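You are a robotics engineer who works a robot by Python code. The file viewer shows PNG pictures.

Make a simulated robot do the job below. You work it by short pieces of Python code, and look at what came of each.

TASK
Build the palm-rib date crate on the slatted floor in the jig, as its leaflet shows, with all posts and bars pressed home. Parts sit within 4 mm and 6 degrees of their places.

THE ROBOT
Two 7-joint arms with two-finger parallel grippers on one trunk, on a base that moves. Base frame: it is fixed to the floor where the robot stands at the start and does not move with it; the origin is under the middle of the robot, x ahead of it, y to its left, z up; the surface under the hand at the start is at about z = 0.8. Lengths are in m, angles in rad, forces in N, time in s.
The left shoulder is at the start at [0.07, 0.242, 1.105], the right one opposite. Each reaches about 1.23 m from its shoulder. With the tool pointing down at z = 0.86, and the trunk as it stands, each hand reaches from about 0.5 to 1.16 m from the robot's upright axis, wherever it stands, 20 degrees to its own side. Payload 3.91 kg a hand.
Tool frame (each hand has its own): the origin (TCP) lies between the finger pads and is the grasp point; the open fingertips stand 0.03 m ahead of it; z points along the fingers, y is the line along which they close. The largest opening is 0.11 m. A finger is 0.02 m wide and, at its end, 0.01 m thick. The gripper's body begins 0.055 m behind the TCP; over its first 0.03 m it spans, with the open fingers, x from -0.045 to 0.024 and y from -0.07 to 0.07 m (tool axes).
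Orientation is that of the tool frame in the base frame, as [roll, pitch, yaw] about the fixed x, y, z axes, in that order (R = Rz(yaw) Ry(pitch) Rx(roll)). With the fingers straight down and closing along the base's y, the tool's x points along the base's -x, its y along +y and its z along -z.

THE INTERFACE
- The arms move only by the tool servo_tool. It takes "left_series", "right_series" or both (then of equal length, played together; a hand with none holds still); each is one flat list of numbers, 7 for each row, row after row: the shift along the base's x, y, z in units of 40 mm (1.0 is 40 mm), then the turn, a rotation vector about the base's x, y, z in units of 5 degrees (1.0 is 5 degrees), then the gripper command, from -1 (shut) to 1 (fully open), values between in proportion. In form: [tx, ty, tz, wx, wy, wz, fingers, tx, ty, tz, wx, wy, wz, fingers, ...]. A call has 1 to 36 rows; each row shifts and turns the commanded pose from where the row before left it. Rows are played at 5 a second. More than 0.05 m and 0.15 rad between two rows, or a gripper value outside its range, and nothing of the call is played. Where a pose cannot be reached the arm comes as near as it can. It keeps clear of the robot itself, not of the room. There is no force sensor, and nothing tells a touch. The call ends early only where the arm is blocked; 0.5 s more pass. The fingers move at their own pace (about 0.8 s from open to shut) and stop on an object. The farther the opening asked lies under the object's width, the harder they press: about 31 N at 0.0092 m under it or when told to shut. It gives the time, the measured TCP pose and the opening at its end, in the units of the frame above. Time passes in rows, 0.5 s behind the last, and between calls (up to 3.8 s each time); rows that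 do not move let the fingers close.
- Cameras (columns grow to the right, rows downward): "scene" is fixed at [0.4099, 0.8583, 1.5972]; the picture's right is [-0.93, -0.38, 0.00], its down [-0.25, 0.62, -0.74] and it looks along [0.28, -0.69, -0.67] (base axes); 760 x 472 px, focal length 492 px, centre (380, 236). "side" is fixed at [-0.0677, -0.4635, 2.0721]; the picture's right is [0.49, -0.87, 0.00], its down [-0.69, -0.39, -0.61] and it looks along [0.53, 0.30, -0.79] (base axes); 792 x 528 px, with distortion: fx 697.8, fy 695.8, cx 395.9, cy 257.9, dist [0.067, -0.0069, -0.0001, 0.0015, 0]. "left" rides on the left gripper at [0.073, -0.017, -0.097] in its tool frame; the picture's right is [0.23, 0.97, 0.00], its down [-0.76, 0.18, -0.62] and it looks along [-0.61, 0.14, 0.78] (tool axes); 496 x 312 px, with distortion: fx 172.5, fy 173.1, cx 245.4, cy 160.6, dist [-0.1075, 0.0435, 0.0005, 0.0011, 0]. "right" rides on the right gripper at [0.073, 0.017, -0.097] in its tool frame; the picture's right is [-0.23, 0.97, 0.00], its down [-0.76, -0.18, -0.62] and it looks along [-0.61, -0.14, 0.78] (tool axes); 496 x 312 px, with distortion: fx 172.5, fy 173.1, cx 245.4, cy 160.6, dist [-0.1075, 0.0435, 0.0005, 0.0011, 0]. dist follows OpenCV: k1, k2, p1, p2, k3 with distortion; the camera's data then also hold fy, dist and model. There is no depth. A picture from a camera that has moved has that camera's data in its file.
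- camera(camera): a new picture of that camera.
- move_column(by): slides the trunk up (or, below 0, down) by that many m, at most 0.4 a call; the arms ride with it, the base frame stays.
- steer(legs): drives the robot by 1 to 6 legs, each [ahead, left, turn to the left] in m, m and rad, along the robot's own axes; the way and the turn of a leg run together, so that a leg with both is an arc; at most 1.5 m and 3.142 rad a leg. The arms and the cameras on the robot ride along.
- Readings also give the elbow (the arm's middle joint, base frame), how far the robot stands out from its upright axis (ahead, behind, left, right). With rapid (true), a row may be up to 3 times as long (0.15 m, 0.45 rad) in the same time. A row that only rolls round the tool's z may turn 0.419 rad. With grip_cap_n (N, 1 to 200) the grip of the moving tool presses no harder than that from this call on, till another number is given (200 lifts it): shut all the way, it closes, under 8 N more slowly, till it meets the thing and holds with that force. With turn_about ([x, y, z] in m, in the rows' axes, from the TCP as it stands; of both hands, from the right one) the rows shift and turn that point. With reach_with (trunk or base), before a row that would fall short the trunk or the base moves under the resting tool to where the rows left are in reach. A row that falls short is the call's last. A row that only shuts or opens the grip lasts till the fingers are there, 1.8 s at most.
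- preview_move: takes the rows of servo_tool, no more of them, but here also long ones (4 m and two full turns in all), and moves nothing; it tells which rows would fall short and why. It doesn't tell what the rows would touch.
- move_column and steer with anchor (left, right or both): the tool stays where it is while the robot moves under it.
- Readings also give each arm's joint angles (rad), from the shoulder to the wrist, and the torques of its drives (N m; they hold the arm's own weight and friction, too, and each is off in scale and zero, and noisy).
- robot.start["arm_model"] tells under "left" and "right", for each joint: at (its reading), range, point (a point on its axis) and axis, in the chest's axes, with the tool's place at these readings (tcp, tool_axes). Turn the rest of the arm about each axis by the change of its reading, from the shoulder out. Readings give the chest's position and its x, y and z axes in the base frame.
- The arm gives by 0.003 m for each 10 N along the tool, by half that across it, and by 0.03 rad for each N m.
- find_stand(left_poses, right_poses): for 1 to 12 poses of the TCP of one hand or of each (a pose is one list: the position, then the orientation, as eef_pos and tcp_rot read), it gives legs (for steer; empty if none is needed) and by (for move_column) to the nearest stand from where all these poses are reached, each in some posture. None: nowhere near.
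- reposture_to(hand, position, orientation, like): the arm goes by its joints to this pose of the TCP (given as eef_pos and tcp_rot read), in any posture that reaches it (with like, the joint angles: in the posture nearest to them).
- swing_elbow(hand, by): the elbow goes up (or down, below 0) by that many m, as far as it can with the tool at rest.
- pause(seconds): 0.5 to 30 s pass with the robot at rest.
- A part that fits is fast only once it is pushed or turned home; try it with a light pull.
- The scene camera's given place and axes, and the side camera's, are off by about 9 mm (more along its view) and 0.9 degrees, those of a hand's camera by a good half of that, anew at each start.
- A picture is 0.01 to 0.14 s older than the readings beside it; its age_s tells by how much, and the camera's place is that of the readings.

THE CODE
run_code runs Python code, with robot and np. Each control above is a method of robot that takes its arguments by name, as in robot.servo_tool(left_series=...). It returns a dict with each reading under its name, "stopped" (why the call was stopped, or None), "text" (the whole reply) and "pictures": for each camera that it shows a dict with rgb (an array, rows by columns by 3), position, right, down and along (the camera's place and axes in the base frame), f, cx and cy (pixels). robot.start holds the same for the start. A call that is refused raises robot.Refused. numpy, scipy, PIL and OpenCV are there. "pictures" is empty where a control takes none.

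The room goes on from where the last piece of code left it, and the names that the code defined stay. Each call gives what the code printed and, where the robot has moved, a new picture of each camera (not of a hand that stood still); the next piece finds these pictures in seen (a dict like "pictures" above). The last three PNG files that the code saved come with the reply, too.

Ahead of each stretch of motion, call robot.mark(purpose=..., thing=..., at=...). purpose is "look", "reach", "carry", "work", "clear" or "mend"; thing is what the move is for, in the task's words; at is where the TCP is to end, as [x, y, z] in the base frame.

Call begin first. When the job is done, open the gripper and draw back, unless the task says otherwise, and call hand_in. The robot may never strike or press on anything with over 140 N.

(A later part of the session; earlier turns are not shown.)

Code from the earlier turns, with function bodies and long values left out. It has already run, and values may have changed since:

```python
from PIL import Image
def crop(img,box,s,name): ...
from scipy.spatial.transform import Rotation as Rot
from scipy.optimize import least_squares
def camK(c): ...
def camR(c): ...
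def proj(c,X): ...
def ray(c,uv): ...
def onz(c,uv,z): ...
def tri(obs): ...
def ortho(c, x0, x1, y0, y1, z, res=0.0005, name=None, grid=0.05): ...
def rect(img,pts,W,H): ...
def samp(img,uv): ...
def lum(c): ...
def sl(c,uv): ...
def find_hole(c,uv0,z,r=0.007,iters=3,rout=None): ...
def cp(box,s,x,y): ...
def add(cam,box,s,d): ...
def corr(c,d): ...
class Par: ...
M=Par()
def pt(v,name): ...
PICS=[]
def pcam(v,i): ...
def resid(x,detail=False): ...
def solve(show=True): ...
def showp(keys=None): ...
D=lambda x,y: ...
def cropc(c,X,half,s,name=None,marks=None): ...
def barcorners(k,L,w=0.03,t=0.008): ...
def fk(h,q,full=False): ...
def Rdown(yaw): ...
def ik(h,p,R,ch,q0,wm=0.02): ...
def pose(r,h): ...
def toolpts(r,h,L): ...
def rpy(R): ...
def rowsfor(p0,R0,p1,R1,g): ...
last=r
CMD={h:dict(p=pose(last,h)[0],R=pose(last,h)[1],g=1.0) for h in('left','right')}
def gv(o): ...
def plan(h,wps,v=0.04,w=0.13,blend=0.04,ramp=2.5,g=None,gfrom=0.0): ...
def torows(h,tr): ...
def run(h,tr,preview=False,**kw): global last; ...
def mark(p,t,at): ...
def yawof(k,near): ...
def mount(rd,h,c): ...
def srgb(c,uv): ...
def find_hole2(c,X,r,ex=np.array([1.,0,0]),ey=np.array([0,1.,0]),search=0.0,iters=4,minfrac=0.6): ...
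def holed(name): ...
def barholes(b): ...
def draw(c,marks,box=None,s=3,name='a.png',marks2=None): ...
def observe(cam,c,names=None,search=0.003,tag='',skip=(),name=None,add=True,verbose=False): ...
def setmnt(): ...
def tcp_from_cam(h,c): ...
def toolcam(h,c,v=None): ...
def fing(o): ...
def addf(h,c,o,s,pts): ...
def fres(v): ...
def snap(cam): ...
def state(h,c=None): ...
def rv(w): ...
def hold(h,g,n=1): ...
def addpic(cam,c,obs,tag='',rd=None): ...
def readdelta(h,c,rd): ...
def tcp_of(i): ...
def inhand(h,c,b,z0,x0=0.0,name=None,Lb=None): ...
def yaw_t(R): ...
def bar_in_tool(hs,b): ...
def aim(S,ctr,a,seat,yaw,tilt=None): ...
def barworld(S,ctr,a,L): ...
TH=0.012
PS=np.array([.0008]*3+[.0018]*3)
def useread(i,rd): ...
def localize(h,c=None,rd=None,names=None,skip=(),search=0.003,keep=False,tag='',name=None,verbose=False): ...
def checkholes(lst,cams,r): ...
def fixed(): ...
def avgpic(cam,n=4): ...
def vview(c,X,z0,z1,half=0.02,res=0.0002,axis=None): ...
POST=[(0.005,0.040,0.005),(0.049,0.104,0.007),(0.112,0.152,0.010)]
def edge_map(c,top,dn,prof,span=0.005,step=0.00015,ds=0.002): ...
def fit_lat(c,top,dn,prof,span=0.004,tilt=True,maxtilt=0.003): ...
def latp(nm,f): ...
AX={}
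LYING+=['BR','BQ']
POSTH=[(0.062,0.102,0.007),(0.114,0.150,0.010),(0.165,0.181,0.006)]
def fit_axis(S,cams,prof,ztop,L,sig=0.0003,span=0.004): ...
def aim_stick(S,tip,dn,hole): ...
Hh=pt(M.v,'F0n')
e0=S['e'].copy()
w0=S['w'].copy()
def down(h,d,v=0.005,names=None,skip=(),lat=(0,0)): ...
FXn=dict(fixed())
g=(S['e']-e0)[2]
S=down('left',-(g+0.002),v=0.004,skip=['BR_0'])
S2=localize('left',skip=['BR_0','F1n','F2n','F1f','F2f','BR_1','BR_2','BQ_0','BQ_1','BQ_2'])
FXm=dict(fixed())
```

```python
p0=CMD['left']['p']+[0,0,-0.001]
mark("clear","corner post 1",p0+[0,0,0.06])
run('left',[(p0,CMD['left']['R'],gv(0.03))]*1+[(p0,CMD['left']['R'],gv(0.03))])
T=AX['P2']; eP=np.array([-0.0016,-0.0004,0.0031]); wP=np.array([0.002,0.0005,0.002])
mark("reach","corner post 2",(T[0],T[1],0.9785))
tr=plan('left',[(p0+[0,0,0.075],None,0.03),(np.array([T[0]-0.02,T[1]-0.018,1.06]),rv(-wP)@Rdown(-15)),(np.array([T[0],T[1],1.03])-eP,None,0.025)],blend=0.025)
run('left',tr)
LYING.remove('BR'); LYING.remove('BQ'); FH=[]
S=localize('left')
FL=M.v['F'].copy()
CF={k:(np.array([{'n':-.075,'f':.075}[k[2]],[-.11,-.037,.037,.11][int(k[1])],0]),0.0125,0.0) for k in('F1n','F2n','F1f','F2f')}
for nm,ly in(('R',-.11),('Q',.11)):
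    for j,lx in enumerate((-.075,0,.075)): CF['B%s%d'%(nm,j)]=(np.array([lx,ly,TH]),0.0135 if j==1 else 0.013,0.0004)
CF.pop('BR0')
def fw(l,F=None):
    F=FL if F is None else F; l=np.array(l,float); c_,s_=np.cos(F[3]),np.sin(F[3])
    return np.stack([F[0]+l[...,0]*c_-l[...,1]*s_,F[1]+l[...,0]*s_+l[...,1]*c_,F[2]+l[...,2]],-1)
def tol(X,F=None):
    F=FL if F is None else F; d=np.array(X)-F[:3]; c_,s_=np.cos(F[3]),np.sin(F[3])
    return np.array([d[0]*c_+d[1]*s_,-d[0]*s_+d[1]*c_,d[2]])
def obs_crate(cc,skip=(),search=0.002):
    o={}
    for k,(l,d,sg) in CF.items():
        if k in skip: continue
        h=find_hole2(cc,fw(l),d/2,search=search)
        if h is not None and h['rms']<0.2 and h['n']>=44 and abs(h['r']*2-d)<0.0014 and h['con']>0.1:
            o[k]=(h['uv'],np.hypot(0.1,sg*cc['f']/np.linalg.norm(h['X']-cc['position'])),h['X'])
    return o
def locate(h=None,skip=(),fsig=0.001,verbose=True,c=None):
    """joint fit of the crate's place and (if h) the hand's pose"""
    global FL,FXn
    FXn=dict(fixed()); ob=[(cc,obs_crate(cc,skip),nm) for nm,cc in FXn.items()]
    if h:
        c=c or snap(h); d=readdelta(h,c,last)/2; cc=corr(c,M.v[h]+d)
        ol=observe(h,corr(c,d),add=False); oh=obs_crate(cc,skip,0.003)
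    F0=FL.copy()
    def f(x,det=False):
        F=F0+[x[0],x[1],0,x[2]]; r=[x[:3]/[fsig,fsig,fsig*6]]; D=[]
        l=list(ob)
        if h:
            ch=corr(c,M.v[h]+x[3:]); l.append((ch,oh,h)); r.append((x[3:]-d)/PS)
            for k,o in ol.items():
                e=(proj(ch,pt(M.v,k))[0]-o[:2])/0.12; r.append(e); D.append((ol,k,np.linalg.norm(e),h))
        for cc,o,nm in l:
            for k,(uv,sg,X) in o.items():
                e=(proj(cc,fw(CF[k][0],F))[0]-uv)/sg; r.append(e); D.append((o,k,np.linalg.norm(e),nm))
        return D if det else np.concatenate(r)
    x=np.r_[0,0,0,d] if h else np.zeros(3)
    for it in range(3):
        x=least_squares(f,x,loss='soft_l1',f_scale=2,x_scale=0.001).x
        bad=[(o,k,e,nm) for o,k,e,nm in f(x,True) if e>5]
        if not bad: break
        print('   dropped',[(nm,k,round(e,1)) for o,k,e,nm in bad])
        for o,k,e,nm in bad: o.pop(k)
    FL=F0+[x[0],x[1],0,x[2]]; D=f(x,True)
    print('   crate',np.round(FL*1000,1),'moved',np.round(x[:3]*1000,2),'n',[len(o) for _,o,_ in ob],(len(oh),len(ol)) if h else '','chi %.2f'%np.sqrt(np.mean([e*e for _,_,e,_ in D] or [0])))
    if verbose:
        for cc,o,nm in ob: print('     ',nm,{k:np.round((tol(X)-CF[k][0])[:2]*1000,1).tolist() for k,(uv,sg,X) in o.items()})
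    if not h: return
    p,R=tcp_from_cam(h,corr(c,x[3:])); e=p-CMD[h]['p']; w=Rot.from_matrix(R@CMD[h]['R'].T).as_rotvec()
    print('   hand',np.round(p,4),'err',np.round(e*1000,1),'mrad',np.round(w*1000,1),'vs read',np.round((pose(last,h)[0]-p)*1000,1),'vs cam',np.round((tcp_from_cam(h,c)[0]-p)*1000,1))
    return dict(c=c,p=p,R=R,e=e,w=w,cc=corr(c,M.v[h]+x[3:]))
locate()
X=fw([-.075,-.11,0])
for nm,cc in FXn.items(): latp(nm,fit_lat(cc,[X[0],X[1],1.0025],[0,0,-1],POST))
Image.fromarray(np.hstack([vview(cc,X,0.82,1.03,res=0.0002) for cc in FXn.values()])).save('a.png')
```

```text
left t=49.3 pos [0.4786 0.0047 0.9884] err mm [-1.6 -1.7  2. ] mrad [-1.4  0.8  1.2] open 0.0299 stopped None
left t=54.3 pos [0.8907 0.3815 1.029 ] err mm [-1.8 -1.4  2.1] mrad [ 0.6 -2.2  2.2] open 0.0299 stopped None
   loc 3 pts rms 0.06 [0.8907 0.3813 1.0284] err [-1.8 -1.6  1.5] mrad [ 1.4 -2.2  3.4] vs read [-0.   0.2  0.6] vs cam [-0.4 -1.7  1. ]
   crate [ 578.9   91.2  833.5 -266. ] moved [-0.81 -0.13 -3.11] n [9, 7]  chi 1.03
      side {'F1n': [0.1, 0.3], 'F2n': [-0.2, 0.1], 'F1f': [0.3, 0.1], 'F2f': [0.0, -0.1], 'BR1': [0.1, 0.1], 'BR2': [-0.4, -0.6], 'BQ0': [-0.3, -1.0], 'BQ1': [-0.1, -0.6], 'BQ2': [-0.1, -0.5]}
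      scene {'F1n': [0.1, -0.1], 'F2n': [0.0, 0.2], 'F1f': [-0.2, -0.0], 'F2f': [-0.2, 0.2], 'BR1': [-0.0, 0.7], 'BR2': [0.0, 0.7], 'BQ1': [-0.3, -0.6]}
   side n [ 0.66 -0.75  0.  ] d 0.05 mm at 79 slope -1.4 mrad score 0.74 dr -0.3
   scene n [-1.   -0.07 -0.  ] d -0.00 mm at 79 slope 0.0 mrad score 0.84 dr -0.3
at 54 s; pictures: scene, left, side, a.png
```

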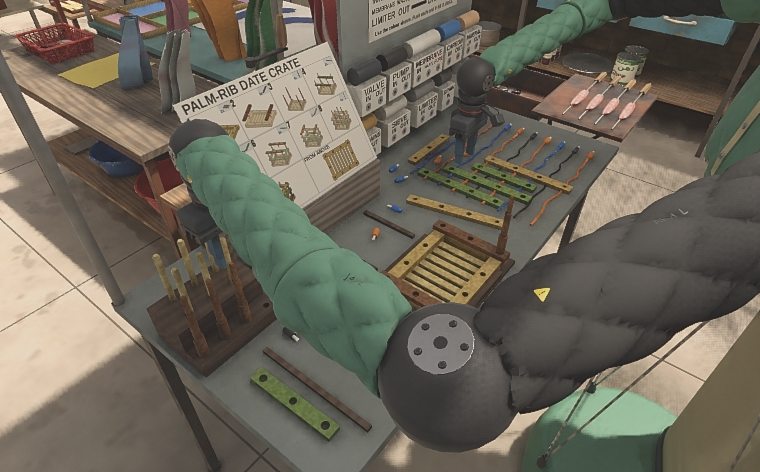

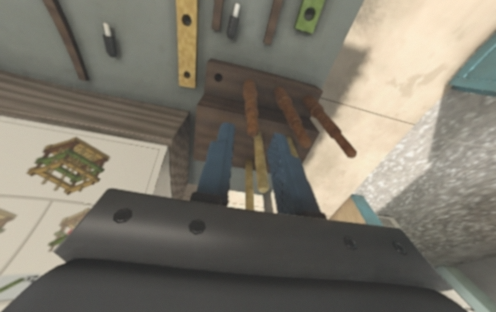

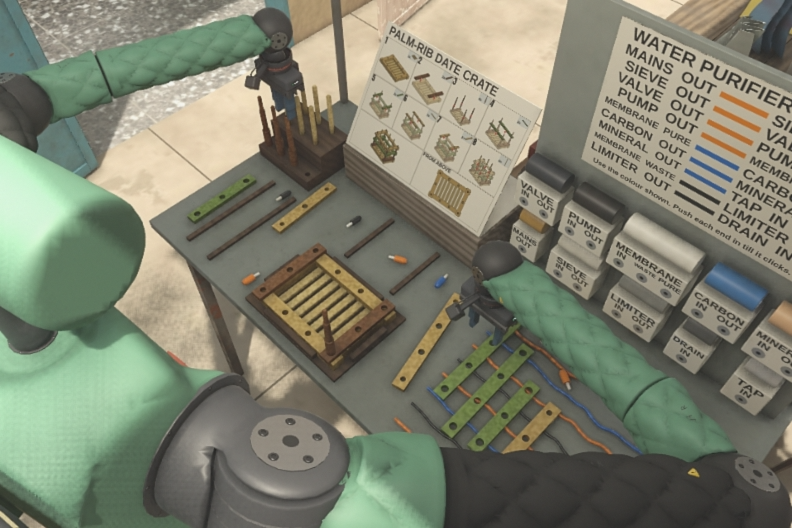

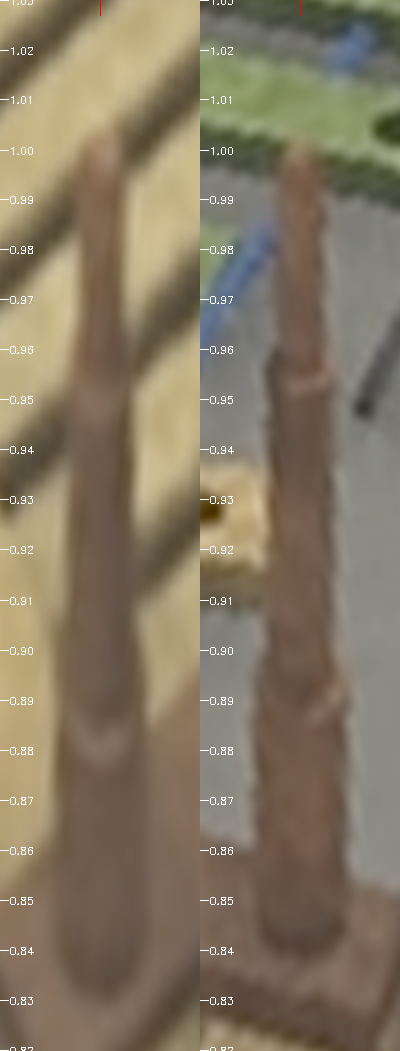

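```python
def take_post(k,S,corner,label,via=None):
    global ZTOP
    T=AX[k]; tgt=np.array([T[0],T[1],0.9785])
    run('left',plan('left',[(tgt-S['e']*[1,1,0]-[0,0,0.5*(S['e'][2]+0.003)],rv(-S['w'])@Rdown(-15))],v=0.02))
    S=localize('left'); off=S['R'].T@(T-S['p']); print('   post in tool',np.round(off*1000,1)); ZTOP=off[2]
    assert abs(off[0])<0.003 and abs(off[1])<0.003 and abs(off[2]+0.0115)<0.003
    run('left',hold('left',-1.0))
    assert 0.008<last['left_opening']<0.0115
    H=fw([corner[0],corner[1],TH]); mark("carry",label,H+[0,0,0.143])
    p0=CMD['left']['p']
    wp=[(p0+[0,0,0.075],None,0.02)]+(via or [])+[(np.array([H[0]+0.008,H[1]+0.008,1.052]),Rdown(-15)),(np.array([H[0],H[1],1.031])-eC,None,0.015)]
    tr=plan('left',wp,blend=0.02)
    assert run('left',tr,preview=True)
    run('left',tr)
eC=np.array([-0.0016,-0.0012,0.0033])
take_post('P2',S,(.075,-.11),"corner post 2 to the far right corner")
CF.pop('BR2')
S=locate('left')
Hh=fw([.075,-.11,0])
tip,dn=fit_axis(S,[('scene',FXn['scene'],None),('side',FXn['side'],None),('hand',S['cc'],None)],POSTH,ZTOP,0.19)
print('tip - floor hole',np.round((tip-Hh)*1000,2))
Image.fromarray(np.hstack([vview(cc,Hh,0.82,1.06,res=0.00025) for cc in(FXn['scene'],FXn['side'],S['cc'])])).save('a.png')
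```

```text
left t=55.9 pos [0.8897 0.3827 0.9779] err mm [-3.  -1.4  1.7] mrad [ 0.  -5.   3.6] open 0.0299 stopped None
   loc 3 pts rms 0.02 [0.8906 0.3828 0.9784] err [-2.1 -1.3  2.2] mrad [-0.4 -4.2  4. ] vs read [-0.9 -0.1 -0.5] vs cam [ 0.3 -0.5  0.4]
   post in tool [ -0.4  -0.2 -11.6]
left t=56.7 pos [0.8914 0.3836 0.9785] err mm [-1.3 -0.5  2.3] mrad [ 0.5 -3.   3.6] open 0.0093 stopped None
20 rows: every row is in reach
left t=61.8 pos [ 0.6221 -0.0344  1.0304] err mm [-1.8 -0.9  2.7] mrad [ 0.3 -1.1  0.2] open 0.0093 stopped None
   crate [ 578.9   91.3  833.5 -265.3] moved [0.01 0.09 0.77] n [8, 0] (5, 13) chi 1.05
      side {'F1n': [0.1, 0.2], 'F2n': [-0.1, 0.0], 'F1f': [0.2, -0.1], 'F2f': [0.1, -0.2], 'BR1': [0.0, 0.0], 'BQ0': [-0.1, -0.9], 'BQ1': [0.0, -0.7], 'BQ2': [-0.1, -0.6]}
      scene {}
   hand [ 0.6223 -0.036   1.0303] err [-1.7 -2.5  2.6] mrad [ 3.   0.  -0.2] vs read [-0.2  1.6  0.1] vs cam [-1.2  0.9 -0.2]
   scene n [-0.97 -0.23 -0.  ] d 3.95 mm at 122 slope 21.8 mrad score 0.37 dr -0.3
   side n [ 0.53 -0.85 -0.  ] d 0.70 mm at 122 slope -3.4 mrad score 0.75 dr -0.6
   hand n [ 0.04 -1.   -0.  ] d 0.30 mm at 122 slope 5.0 mrad score 0.61 dr -0.0
   axis: grip off [ 0.47 -0.18] slope vs tool [ 1.1 -1.5] tip [ 0.6229 -0.0359  0.8518] lean mrad [1.  1.5] res [-0.6 -0.2 -0.1 -0.2 -0.4  0.7  0.2 -0.5]
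tip - floor hole [ 0.48 -1.32 18.32]
at 62 s; pictures: scene, left, side, a.png
```

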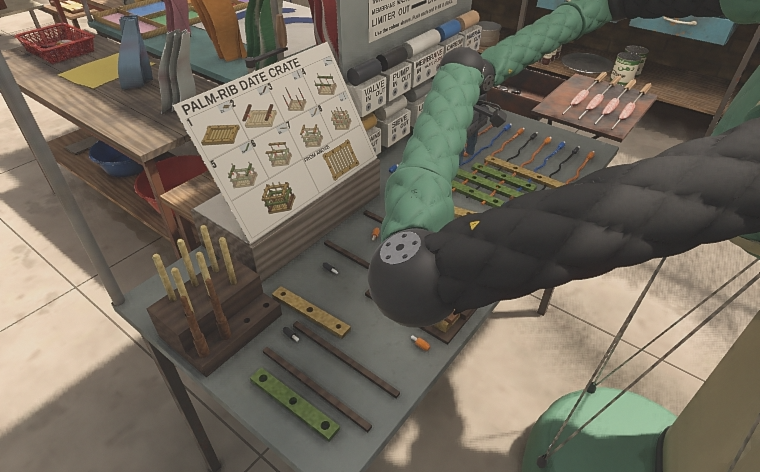

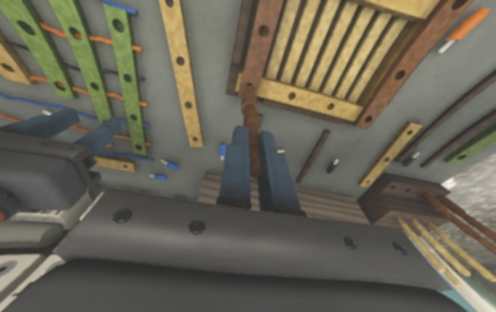

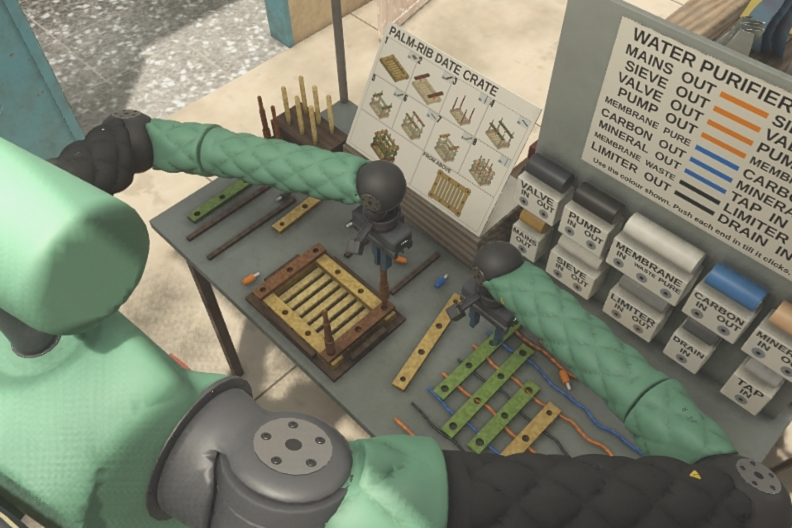

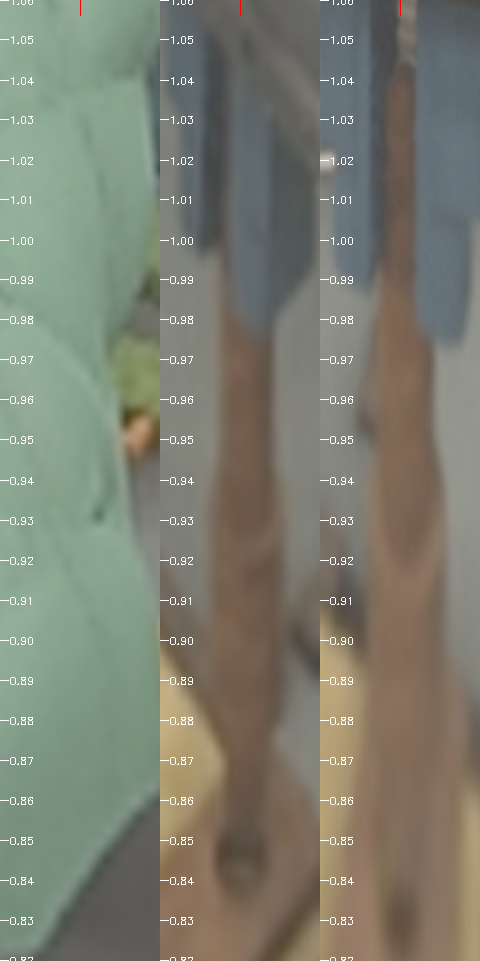

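```python
cR=snap('right'); 
def locR():
    c=snap('right'); d=readdelta('right',c,last)/2
    ol=observe('right',corr(c,d),add=False); ks=list(ol); X=np.array([pt(M.v,k) for k in ks]); U=np.array([ol[k][:2] for k in ks])
    s=least_squares(lambda n:np.r_[((proj(corr(c,M.v['right']+n),X)-U)/0.12).ravel(),(n-d)/PS],d,loss='soft_l1',f_scale=2,x_scale=0.001)
    return corr(c,M.v['right']+s.x)
ccR=locR()
pts=np.array([tip-dn*s for s in np.arange(0,0.19,0.02)]); print(np.round(proj(ccR,pts)))
draw(ccR,proj(ccR,pts),s=2.5,name='a.png')
def radial_view(c,name=None):
    tc=toolcam('left',c); zs=np.arange(0.0,0.22,0.0004); 
    n=np.cross([0,0,1.],-tc['position']); n/=np.linalg.norm(n)
    uv0=proj(tc,[0,0,0.1])[0]
    return draw(c,None,(228,75,272,185),10,None)
Image.fromarray(np.hstack([radial_view(PICS[14]['c']),radial_view(S['c'])])).save('b.png')
```

```text
[[ 6.41000000e+02 -1.49000000e+02]
 [ 8.34000000e+02 -2.61000000e+02]
 [ 1.29900000e+03 -5.23000000e+02]
 [ 2.70900000e+03 -1.27300000e+03]
 [ 8.68200000e+03 -4.18000000e+03]
 [ 5.26330000e+04 -2.32420000e+04]
 [ 1.14467100e+06 -4.33279000e+05]
 [ 3.78337474e+10 -1.17526297e+10]
 [-4.05456200e+06  9.83416000e+05]
 [-7.78750000e+04  1.37820000e+04]]
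at 62 s; pictures: a.png, b.png
```

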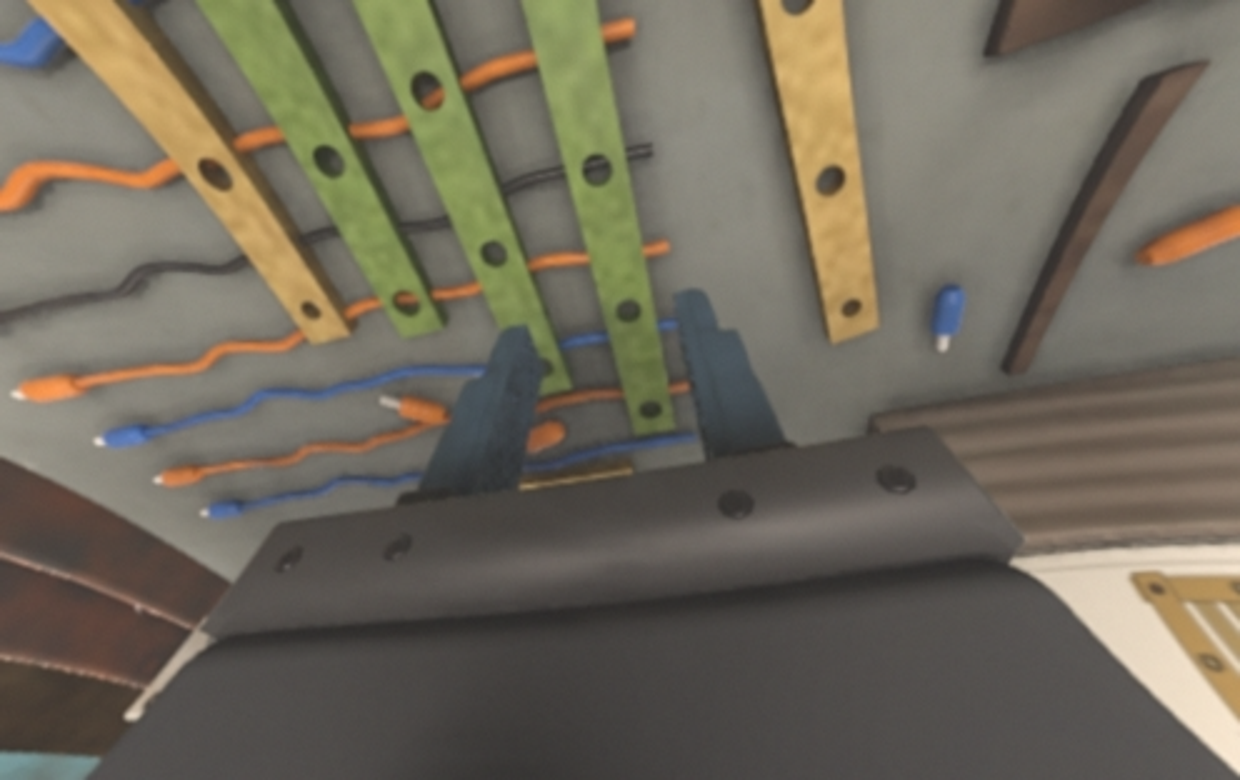

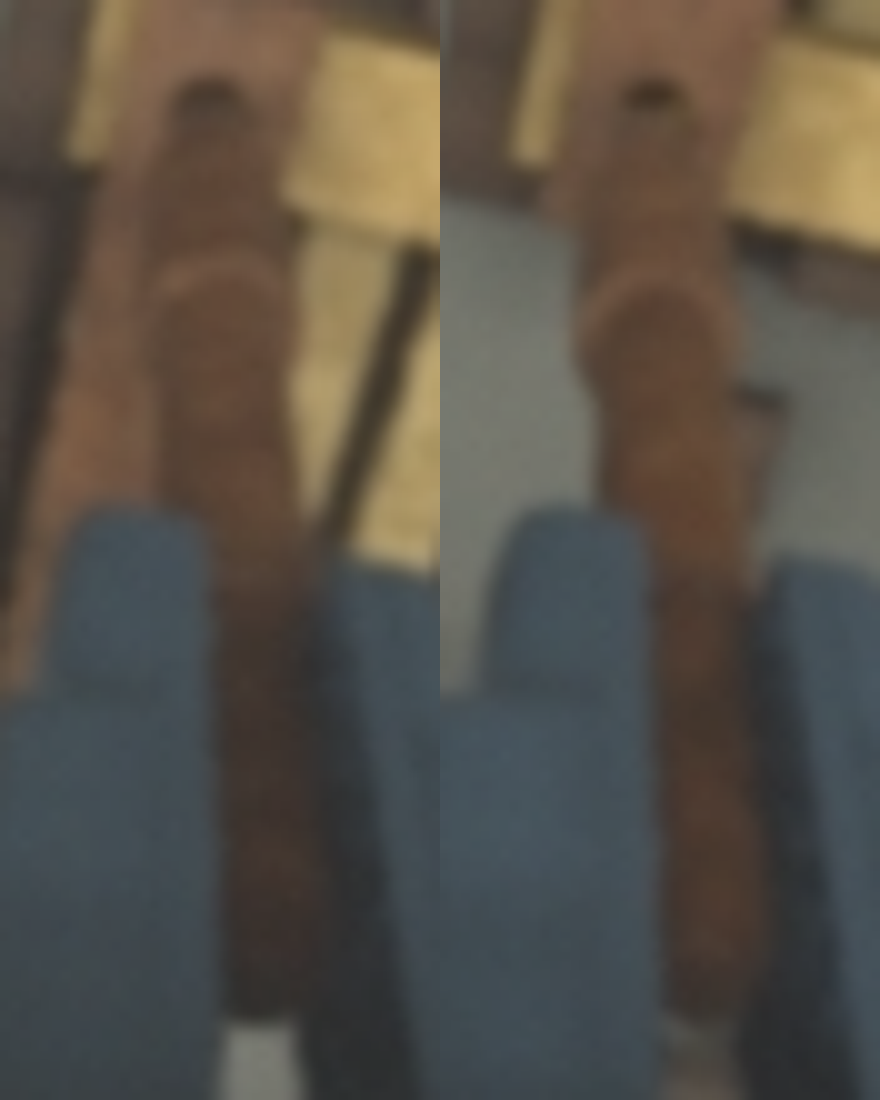

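```python
def arc_x(c,ztop):
    tc=toolcam('left',c); z=ztop+0.1075
    a0=np.arctan2(tc['position'][1],tc['position'][0]); an=a0+np.linspace(-1.0,1.0,21); D=np.stack([np.cos(an),np.sin(an),0*an],1)
    best=(-9,)
    for x in np.arange(-0.004,0.004,0.0001):
        for y in np.arange(-0.0016,0.0017,0.0004):
            C=np.array([x,y,z]); v=[srgb(tc,proj(tc,C+D*r)).sum(1).mean() for r in(0.0085,0.0058,0.0112)]
            s=v[0]-(v[1]+v[2])/2
            if s>best[0]: best=(s,x,y)
    return best
a1=arc_x(PICS[14]['c'],-0.0117); a2=arc_x(S['c'],ZTOP); print(a1,a2)
ARC0=a1[1]-0.0006
def fit_axis(S,cams,prof,ztop,L,sig=0.0003,span=0.004,extra=()):
    top=S['p']+S['R']@np.array([0,0,ztop]); dn=S['R'][:,2]
    A=[];B=[]; sg=-ztop+0.01
    for k in(0,1):
        a=np.zeros(4); a[:2]=S['R'][:2,k]; s=(0.0008,0.0004)[k]; A.append(a/s);B.append(0)
        a=np.zeros(4); a[2:]=S['R'][:2,k]; s=(0.008,0.006)[k]; A.append(a/s);B.append(0)
    for nm,cc,pf in cams:
        f=fit_lat(cc,top,dn,pf or prof,span=span); latp(nm,f)
        if f['score']<0.58: continue
        n=f['n'][:2]; A.append(np.r_[n,n*(f['sm']-sg)]/sig);B.append(f['d']/sig)
        A.append(np.r_[0,0,n]/0.007);B.append(f['slope']/0.007)
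    for n,sm,d,s in extra:
        A.append(np.r_[n,n*(sm-sg)]/s);B.append(d/s)
    A=np.array(A);B=np.array(B); x=np.linalg.lstsq(A,B,rcond=None)[0]
    tip=top+dn*L+np.r_[x[:2]+x[2:]*(L-sg),0]; d=dn+np.r_[x[2:],0]
    print('   axis: grip off',np.round(x[:2]*1000,2),'slope vs tool',np.round(x[2:]*1000,1),'tip',np.round(tip,4),'lean mrad',np.round(d[:2]*1000,1),'res',np.round(A@x-B,1))
    return tip,d/np.linalg.norm(d)
def post_axis(S):
    a=arc_x(S['c'],ZTOP); print('   arc',np.round(np.array(a)*1000,2),'x',round((a[1]-ARC0)*1000,2))
    ex=[(S['R'][:2,0],0.1075,a[1]-ARC0,0.0004)] if a[0]>0.02 else []
    return fit_axis(S,[('scene',FXn['scene'],None),('side',FXn['side'],None),('hand',S['cc'],None)],POSTH,ZTOP,0.19,extra=ex)
tip,dn=post_axis(S); print('tip - floor hole',np.round((tip-Hh)*1000,2))
def give(h,S):
    g=S['e']-e0; print('   give',np.round(g*1000,1),np.round((S['w']-w0)*1000,1),'tq',last[h+'_joint torques']); return g
def start_post(S,tip,dn,Hh,label):
    global e0,w0
    q,Q=aim_stick(S,tip,dn,Hh); e0=S['e'].copy(); w0=S['w'].copy()
    mark("work",label,q+[0,0,-0.023]+S['e'])
    run('left',plan('left',[(q+[0,0,0.0155],Q),(q+[0,0,-0.005],None)],v=0.005,blend=0.002,ramp=1))
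    S=localize('left'); return S,give('left',S),q
S,g,qf=start_post(S,tip,dn,Hh,"press corner post 2 home")
```

```text
(np.float64(0.1094968921286652), np.float64(-0.0003000000000000064), np.float64(-0.0004000000000000002)) (np.float64(0.122575617844625), np.float64(-0.0015000000000000044), np.float64(-2.168404344971009e-19))
   arc [122.58  -1.5   -0.  ] x -0.6
   scene n [-0.97 -0.23 -0.  ] d 3.95 mm at 122 slope 21.8 mrad score 0.37 dr -0.3
   side n [ 0.53 -0.85 -0.  ] d 0.70 mm at 122 slope -3.4 mrad score 0.75 dr -0.6
   hand n [ 0.04 -1.   -0.  ] d 0.30 mm at 122 slope 5.0 mrad score 0.61 dr -0.0
   axis: grip off [ 0.46 -0.18] slope vs tool [ 1.  -1.5] tip [ 0.6229 -0.0359  0.8518] lean mrad [1.  1.5] res [-0.6 -0.2 -0.1 -0.2 -0.4  0.7  0.2 -0.5 -0. ]
tip - floor hole [ 0.46 -1.32 18.32]
left t=63.3 pos [ 0.6217 -0.0323  1.0079] err mm [-1.9 -0.4  3.5] mrad [ 2.1 -1.1  0.2] open 0.0093 stopped None
   loc 13 pts rms 0.13 [ 0.6219 -0.0331  1.0082] err [-1.7 -1.2  3.8] mrad [ 3.8 -1.  -0.5] vs read [-0.2  0.8 -0.3] vs cam [-0.  -1.3 -0.2]
   give [-0.1  1.3  1.2] [ 0.8 -1.1 -0.3] tq [45.23, 2.5, 17.31, 12.29, 0.19, -0.34, 0.39]
at 63 s; pictures: scene, left, side
```

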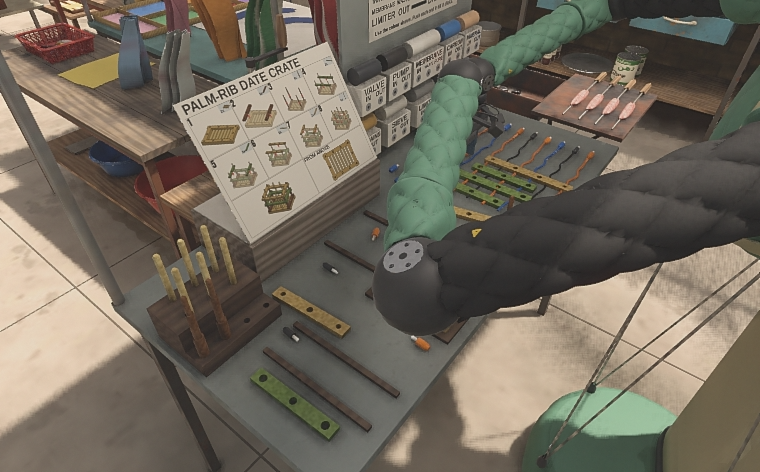

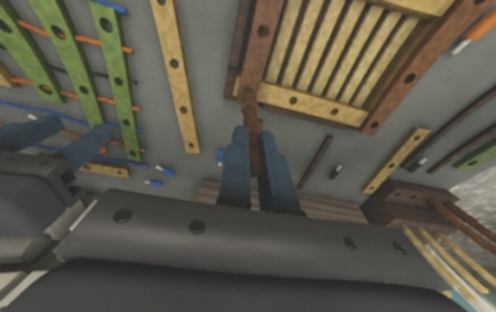

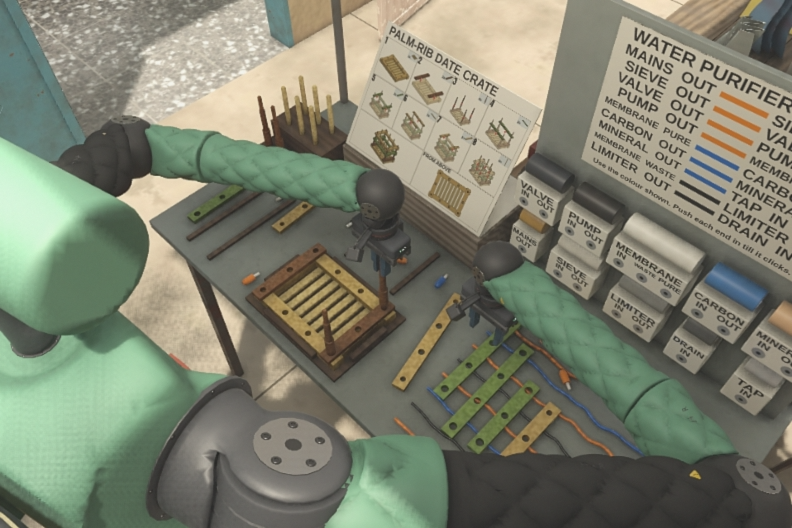

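```python
def press_post(S,zseat=0.9886,over=0.0075):
    global e0
    e0=np.array([S['e'][0],S['e'][1],0.0032])
    zc=zseat+(ZTOP+0.0117)-e0[2]
    p=CMD['left']['p']
    run('left',plan('left',[(np.r_[p[:2],zc],None,0.006),(np.r_[p[:2],zc-over],None,0.003)],ramp=1,blend=0.001))
    S1=localize('left'); g=give('left',S1); F1=dict(fixed())
    run('left',plan('left',[(CMD['left']['p']+[0,0,g[2]+0.0025],None)],v=0.004,ramp=1))
    S2=localize('left'); g=give('left',S2); F2=dict(fixed())
    print('   rose by %.1f mm under the pull'%((S2['p'][2]-S1['p'][2])*1000))
    o1=obs_crate(F1['side']); o2=obs_crate(F2['side'])
    print('   crate shift seen',{k:np.round((o2[k][2]-o1[k][2])[:2]*1000,1).tolist() for k in o1 if k in o2})
    return S1,S2
S1,S2=press_post(S)
```

```text
left t=64.7 pos [ 0.6221 -0.0327  0.9889] err mm [-1.5 -0.8 10.9] mrad [ 0.9 -0.8  0.2] open 0.0093 stopped None
   loc 15 pts rms 0.11 [ 0.6221 -0.0335  0.989 ] err [-1.5 -1.6 10.9] mrad [2.2 1.  0.2] vs read [-0.   0.8 -0.1] vs cam [ 0.1 -1.2  0.1]
   give [ 0.2 -0.4  7.7] [-0.7  1.   0.4] tq [34.08, 5.29, 9.57, 8.37, 0.12, -0.39, 0.38]
left t=65.9 pos [ 0.6222 -0.0333  0.9902] err mm [-1.4 -1.4  1.9] mrad [-0.6 -2.5  1.2] open 0.0093 stopped None
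   loc 13 pts rms 0.10 [ 0.622  -0.033   0.9903] err [-1.6 -1.1  2.1] mrad [ 1.4 -2.1  0.4] vs read [ 0.2 -0.3 -0.1] vs cam [-0.8  0.1  0.7]
   give [ 0.1  0.1 -1.1] [-1.6 -2.1  0.6] tq [45.33, 2.72, 19.27, 13.05, 0.19, -0.56, 0.42]
   rose by 1.4 mm under the pull
   crate shift seen {'F1n': [0.2, 0.5], 'F2n': [0.1, 0.4], 'F1f': [0.6, 0.9], 'F2f': [0.5, 1.0], 'BR1': [0.5, 0.7], 'BQ0': [-0.2, 0.5], 'BQ1': [0.1, 0.5], 'BQ2': [0.4, 1.1]}
at 66 s; pictures: scene, left, side
```

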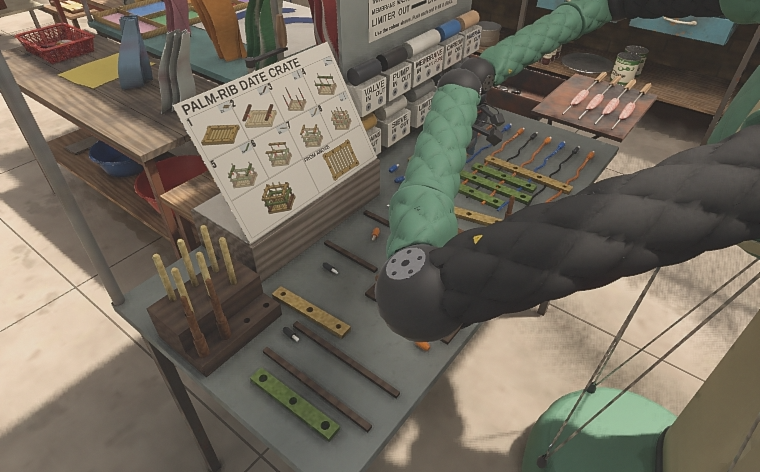

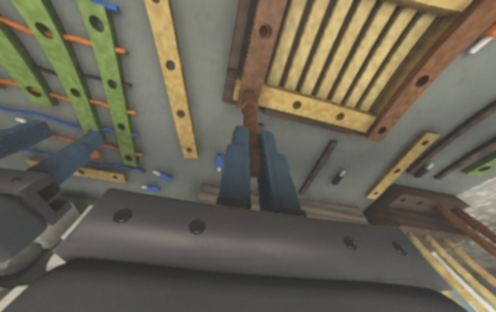

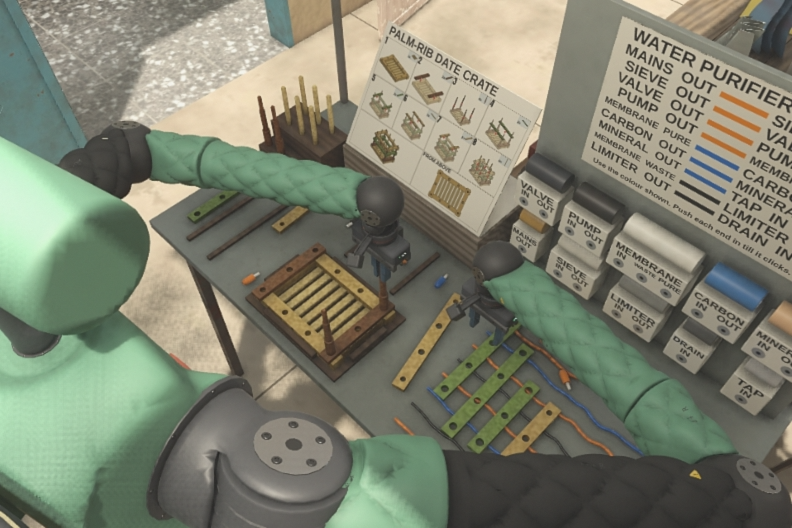

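```python
def leave_to_rack(label,k,nxt,zg=0.9785,zh=1.03,rise=0.075,op=0.03):
    p0=CMD['left']['p']+[0,0,-0.0022]
    mark("clear",label,p0+[0,0,rise])
    run('left',[(p0,CMD['left']['R'],-1.0),(p0,CMD['left']['R'],gv(op))])
    T=AX[k]; mark("reach",nxt,(T[0],T[1],zg))
    tr=plan('left',[(p0+[0,0,rise],None,0.03),(np.array([T[0]-0.02,T[1]-0.018,zh+0.03]),rv(-wP)@Rdown(-15)),(np.array([T[0],T[1],zh])-eP,None,0.025)],blend=0.025)
    run('left',tr)
    return localize('left')
eP=np.array([-0.0018,-0.001,0.0027]); wP=np.array([0.001,-0.002,0.003])
S=leave_to_rack("corner post 2",'P1',"corner post 3")
locate()
for l in((-.075,-.11),(.075,-.11)):
    X=fw([*l,0])
    for nm,cc in FXn.items(): latp(nm,fit_lat(cc,[X[0],X[1],1.0005],[0,0,-1],POST))
take_post('P1',S,(-.075,.11),"corner post 3 to the near left corner")
CF.pop('BQ0')
S=locate('left')
Hh=fw([-.075,.11,0])
tip,dn=post_axis(S); print('tip - floor hole',np.round((tip-Hh)*1000,2))
Image.fromarray(np.hstack([vview(cc,Hh,0.82,1.06,res=0.00025) for cc in(FXn['scene'],FXn['side'],S['cc'])])).save('a.png')
```

```text
left t=66.7 pos [ 0.6219 -0.0327  0.9878] err mm [-1.7 -0.8  1.7] mrad [ 0.9 -0.8  1.2] open 0.0302 stopped None
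left t=71.6 pos [0.9032 0.4301 1.0293] err mm [-2.3 -1.6  2. ] mrad [-0.5 -1.6  3.2] open 0.0302 stopped None
   loc 2 pts rms 0.07 [0.9043 0.4311 1.0294] err [-1.2 -0.5  2.1] mrad [ 0.5 -4.   3.8] vs read [-1.1 -1.  -0.1] vs cam [-1.  -1.7 -0.3]
   crate [ 579.2   91.7  833.5 -262.3] moved [0.32 0.43 2.94] n [8, 7]  chi 0.98
      side {'F1n': [0.1, 0.2], 'F2n': [-0.1, 0.2], 'F1f': [0.2, 0.1], 'F2f': [0.0, -0.1], 'BR1': [0.0, 0.4], 'BQ0': [-0.1, -1.0], 'BQ1': [-0.1, -0.5], 'BQ2': [-0.0, -0.7]}
      scene {'F1n': [0.1, -0.1], 'F2n': [0.1, -0.0], 'F1f': [-0.1, 0.1], 'F2f': [-0.1, 0.0], 'BR1': [-0.2, 0.8], 'BQ1': [-0.4, -0.0], 'BQ2': [-0.2, -0.8]}
   side n [ 0.66 -0.75  0.  ] d 0.15 mm at 79 slope -1.4 mrad score 0.73 dr -0.3
   scene n [-1.   -0.08 -0.  ] d -0.00 mm at 79 slope 0.0 mrad score 0.85 dr -0.3
   side n [ 0.53 -0.85  0.  ] d 0.30 mm at 79 slope 0.0 mrad score 0.81 dr -0.3
   scene n [-0.97 -0.23 -0.  ] d -0.15 mm at 79 slope -2.7 mrad score 0.76 dr -0.3
left t=73.2 pos [0.9024 0.4292 0.9768] err mm [-2.6 -2.   0.9] mrad [-1.  -3.6  5. ] open 0.0302 stopped None
   loc 1 pts rms 0.01 [0.903  0.4288 0.9775] err [-2.  -2.4  1.6] mrad [-1.2 -5.8  5.2] vs read [-0.6  0.4 -0.7] vs cam [-0.5 -0.6  0.5]
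   post in tool [ -0.3   2.  -12.5]
left t=73.9 pos [0.9027 0.4283 0.9775] err mm [-2.3 -2.9  1.6] mrad [11.8 -2.9  5. ] open 0.0092 stopped None
18 rows: every row is in reach
left t=78.6 pos [0.5348 0.2178 1.0293] err mm [-2.1 -0.8  1.6] mrad [-0.6  0.2  0.2] open 0.0092 stopped None
   crate [ 579.2   91.7  833.5 -262.8] moved [-0.03 -0.01 -0.49] n [7, 4] (5, 9) chi 1.09
      side {'F1n': [0.2, 0.2], 'F2n': [-0.1, 0.1], 'F1f': [0.2, 0.2], 'F2f': [-0.0, -0.1], 'BR1': [0.1, 0.4], 'BQ1': [-0.2, -0.6], 'BQ2': [-0.0, -0.5]}
      scene {'F1f': [-0.1, 0.2], 'F2f': [-0.1, 0.1], 'BQ1': [-0.2, -0.3], 'BQ2': [-0.3, -0.7]}
   hand [0.5362 0.218  1.0303] err [-0.7 -0.6  2.6] mrad [1.8 0.5 0.4] vs read [-1.4 -0.2 -1. ] vs cam [-0.7 -1.7 -0.1]
   arc [142.56  -1.     0.4 ] x -0.1
   scene n [-0.98 -0.19  0.  ] d -4.00 mm at 122 slope 21.8 mrad score 0.33 dr 0.6
   side n [ 0.75 -0.66 -0.  ] d 0.80 mm at 122 slope -3.4 mrad score 0.84 dr -0.6
   hand n [ 0.04 -1.   -0.  ] d 0.20 mm at 122 slope -3.4 mrad score 0.42 dr -0.0
   axis: grip off [ 0.32 -0.29] slope vs tool [-0.7 -2.7] tip [0.5363 0.2175 0.8528] lean mrad [-1.2 -0.9] res [-0.5 -0.  -0.5 -0.5 -0.8  0.7 -0.7]
tip - floor hole [ 0.99  0.13 19.24]
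at 79 s; pictures: scene, left, side, a.png
```

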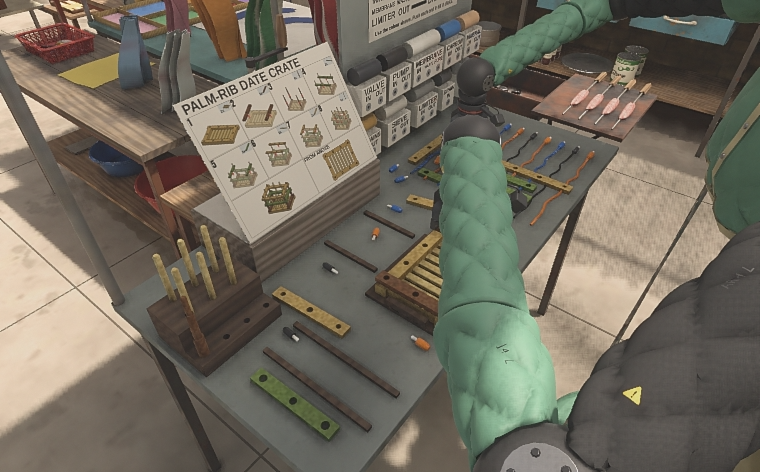

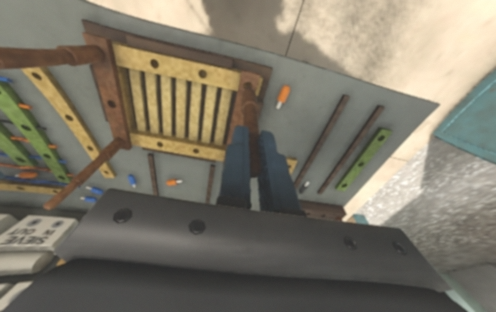

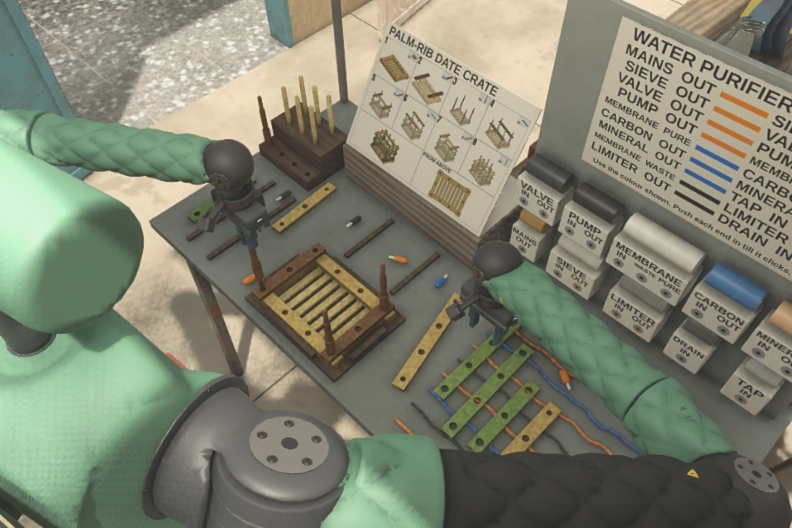

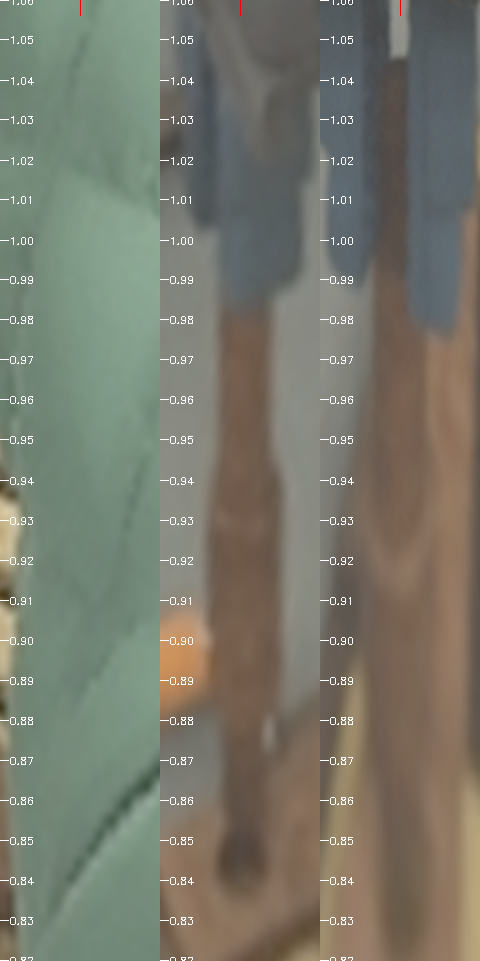

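```python
def blend_e(S,mean,k=0.35):
    S=dict(S); e=S['e'].copy(); e[:2]=(1-k)*e[:2]+k*np.array(mean); S['e']=e; return S
S,g,qf=start_post(blend_e(S,(-0.0013,-0.001)),tip,dn,Hh,"press corner post 3 home")
assert g[2]<0.0022
S1,S2=press_post(S)
```

```text
left t=80.0 pos [0.5356 0.2186 1.0062] err mm [-0.3  0.2  2.7] mrad [-1.5  1.3  2.2] open 0.0092 stopped None
   loc 9 pts rms 0.12 [0.5353 0.2187 1.0063] err [-0.7  0.3  2.9] mrad [-0.1  3.2  0.3] vs read [ 0.3 -0.1 -0.1] vs cam [ 0.  -1.3 -1.7]
   give [0.3 1.1 0.3] [-1.9  2.7 -0.1] tq [31.88, 13.16, 15.03, 11.62, 0.05, -0.33, 0.45]
left t=81.6 pos [0.5339 0.2191 0.9877] err mm [-2.   0.7 10.6] mrad [1.1 2.7 2.2] open 0.0092 stopped None
   loc 7 pts rms 0.09 [0.5346 0.2181 0.9882] err [-1.3 -0.4 11.1] mrad [2.  2.5 0.5] vs read [-0.7  1.  -0.5] vs cam [ 0.4 -1.3  0.3]
   give [-0.6 -0.7  7.9] [0.2 2.  0.1] tq [19.55, 11.77, 5.6, 7.25, 0.26, 0.44, 0.37]
left t=82.7 pos [0.5336 0.219  0.9879] err mm [-2.3  0.6  0.4] mrad [0.6 0.8 2.2] open 0.0092 stopped None
   loc 6 pts rms 0.11 [0.5346 0.218  0.9881] err [-1.4 -0.4  0.6] mrad [1.6 1.7 0.3] vs read [-1.   1.  -0.2] vs cam [ 0.1 -1.5  0.6]
   give [-0.7 -0.7 -2.6] [-0.2  1.2 -0.1] tq [31.11, 12.54, 15.77, 12.85, 0.7, -0.33, 0.44]
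   rose by -0.1 mm under the pull
   crate shift seen {'F1n': [0.0, -0.1], 'F2n': [0.0, -0.1], 'F1f': [-0.0, -0.1], 'F2f': [-0.1, -0.0], 'BR1': [0.0, -0.2], 'BQ1': [0.1, 0.1], 'BQ2': [0.0, -0.0]}
at 83 s; pictures: scene, left, side
```

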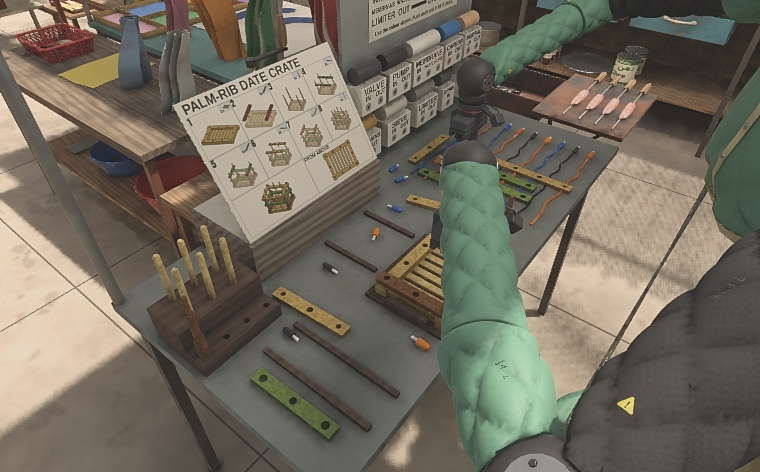

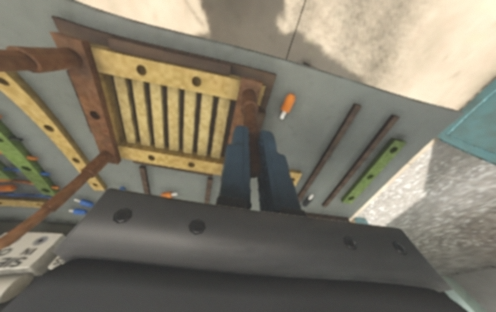

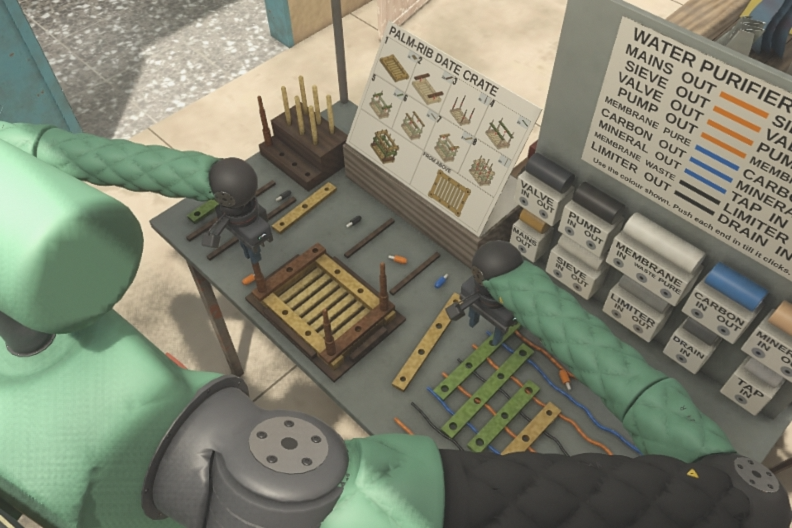

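```python
F1=dict(fixed())
run('left',[(CMD['left']['p']+[0,0,0.0015],CMD['left']['R'],-1.0)])
S3=localize('left'); g=give('left',S3); F2=dict(fixed())
print('   rose by %.1f mm under the pull'%((S3['p'][2]-S1['p'][2])*1000))
for n in('side','scene'):
    o1=obs_crate(F1[n]); o2=obs_crate(F2[n])
    print('   crate shift seen',{k:np.round((o2[k][2]-o1[k][2])[:2]*1000,1).tolist() for k in o1 if k in o2})
```

```text
left t=83.1 pos [0.5349 0.2175 0.9893] err mm [-1.  -0.9  0.3] mrad [4.3 2.9 2.2] open 0.0092 stopped None
   loc 7 pts rms 0.11 [0.5346 0.2174 0.9887] err [-1.3 -1.  -0.3] mrad [2.4 1.8 0.5] vs read [0.3 0.1 0.6] vs cam [-0.6 -0.5  1.9]
   give [-0.7 -1.3 -3.5] [0.6 1.3 0.1] tq [32.53, 13.48, 15.99, 12.47, 0.34, -0.24, 0.44]
   rose by 0.5 mm under the pull
   crate shift seen {'F1n': [0.1, -0.2], 'F2n': [0.0, -0.1], 'F1f': [0.1, -0.2], 'F2f': [0.3, -0.2], 'BR1': [-0.1, -0.1], 'BQ1': [0.1, 0.1], 'BQ2': [0.3, -0.0]}
   crate shift seen {'F1f': [-0.3, -0.6], 'F2f': [0.2, -0.6], 'BQ1': [0.3, -0.9], 'BQ2': [0.2, -0.5]}
at 83 s; pictures: scene, side
```

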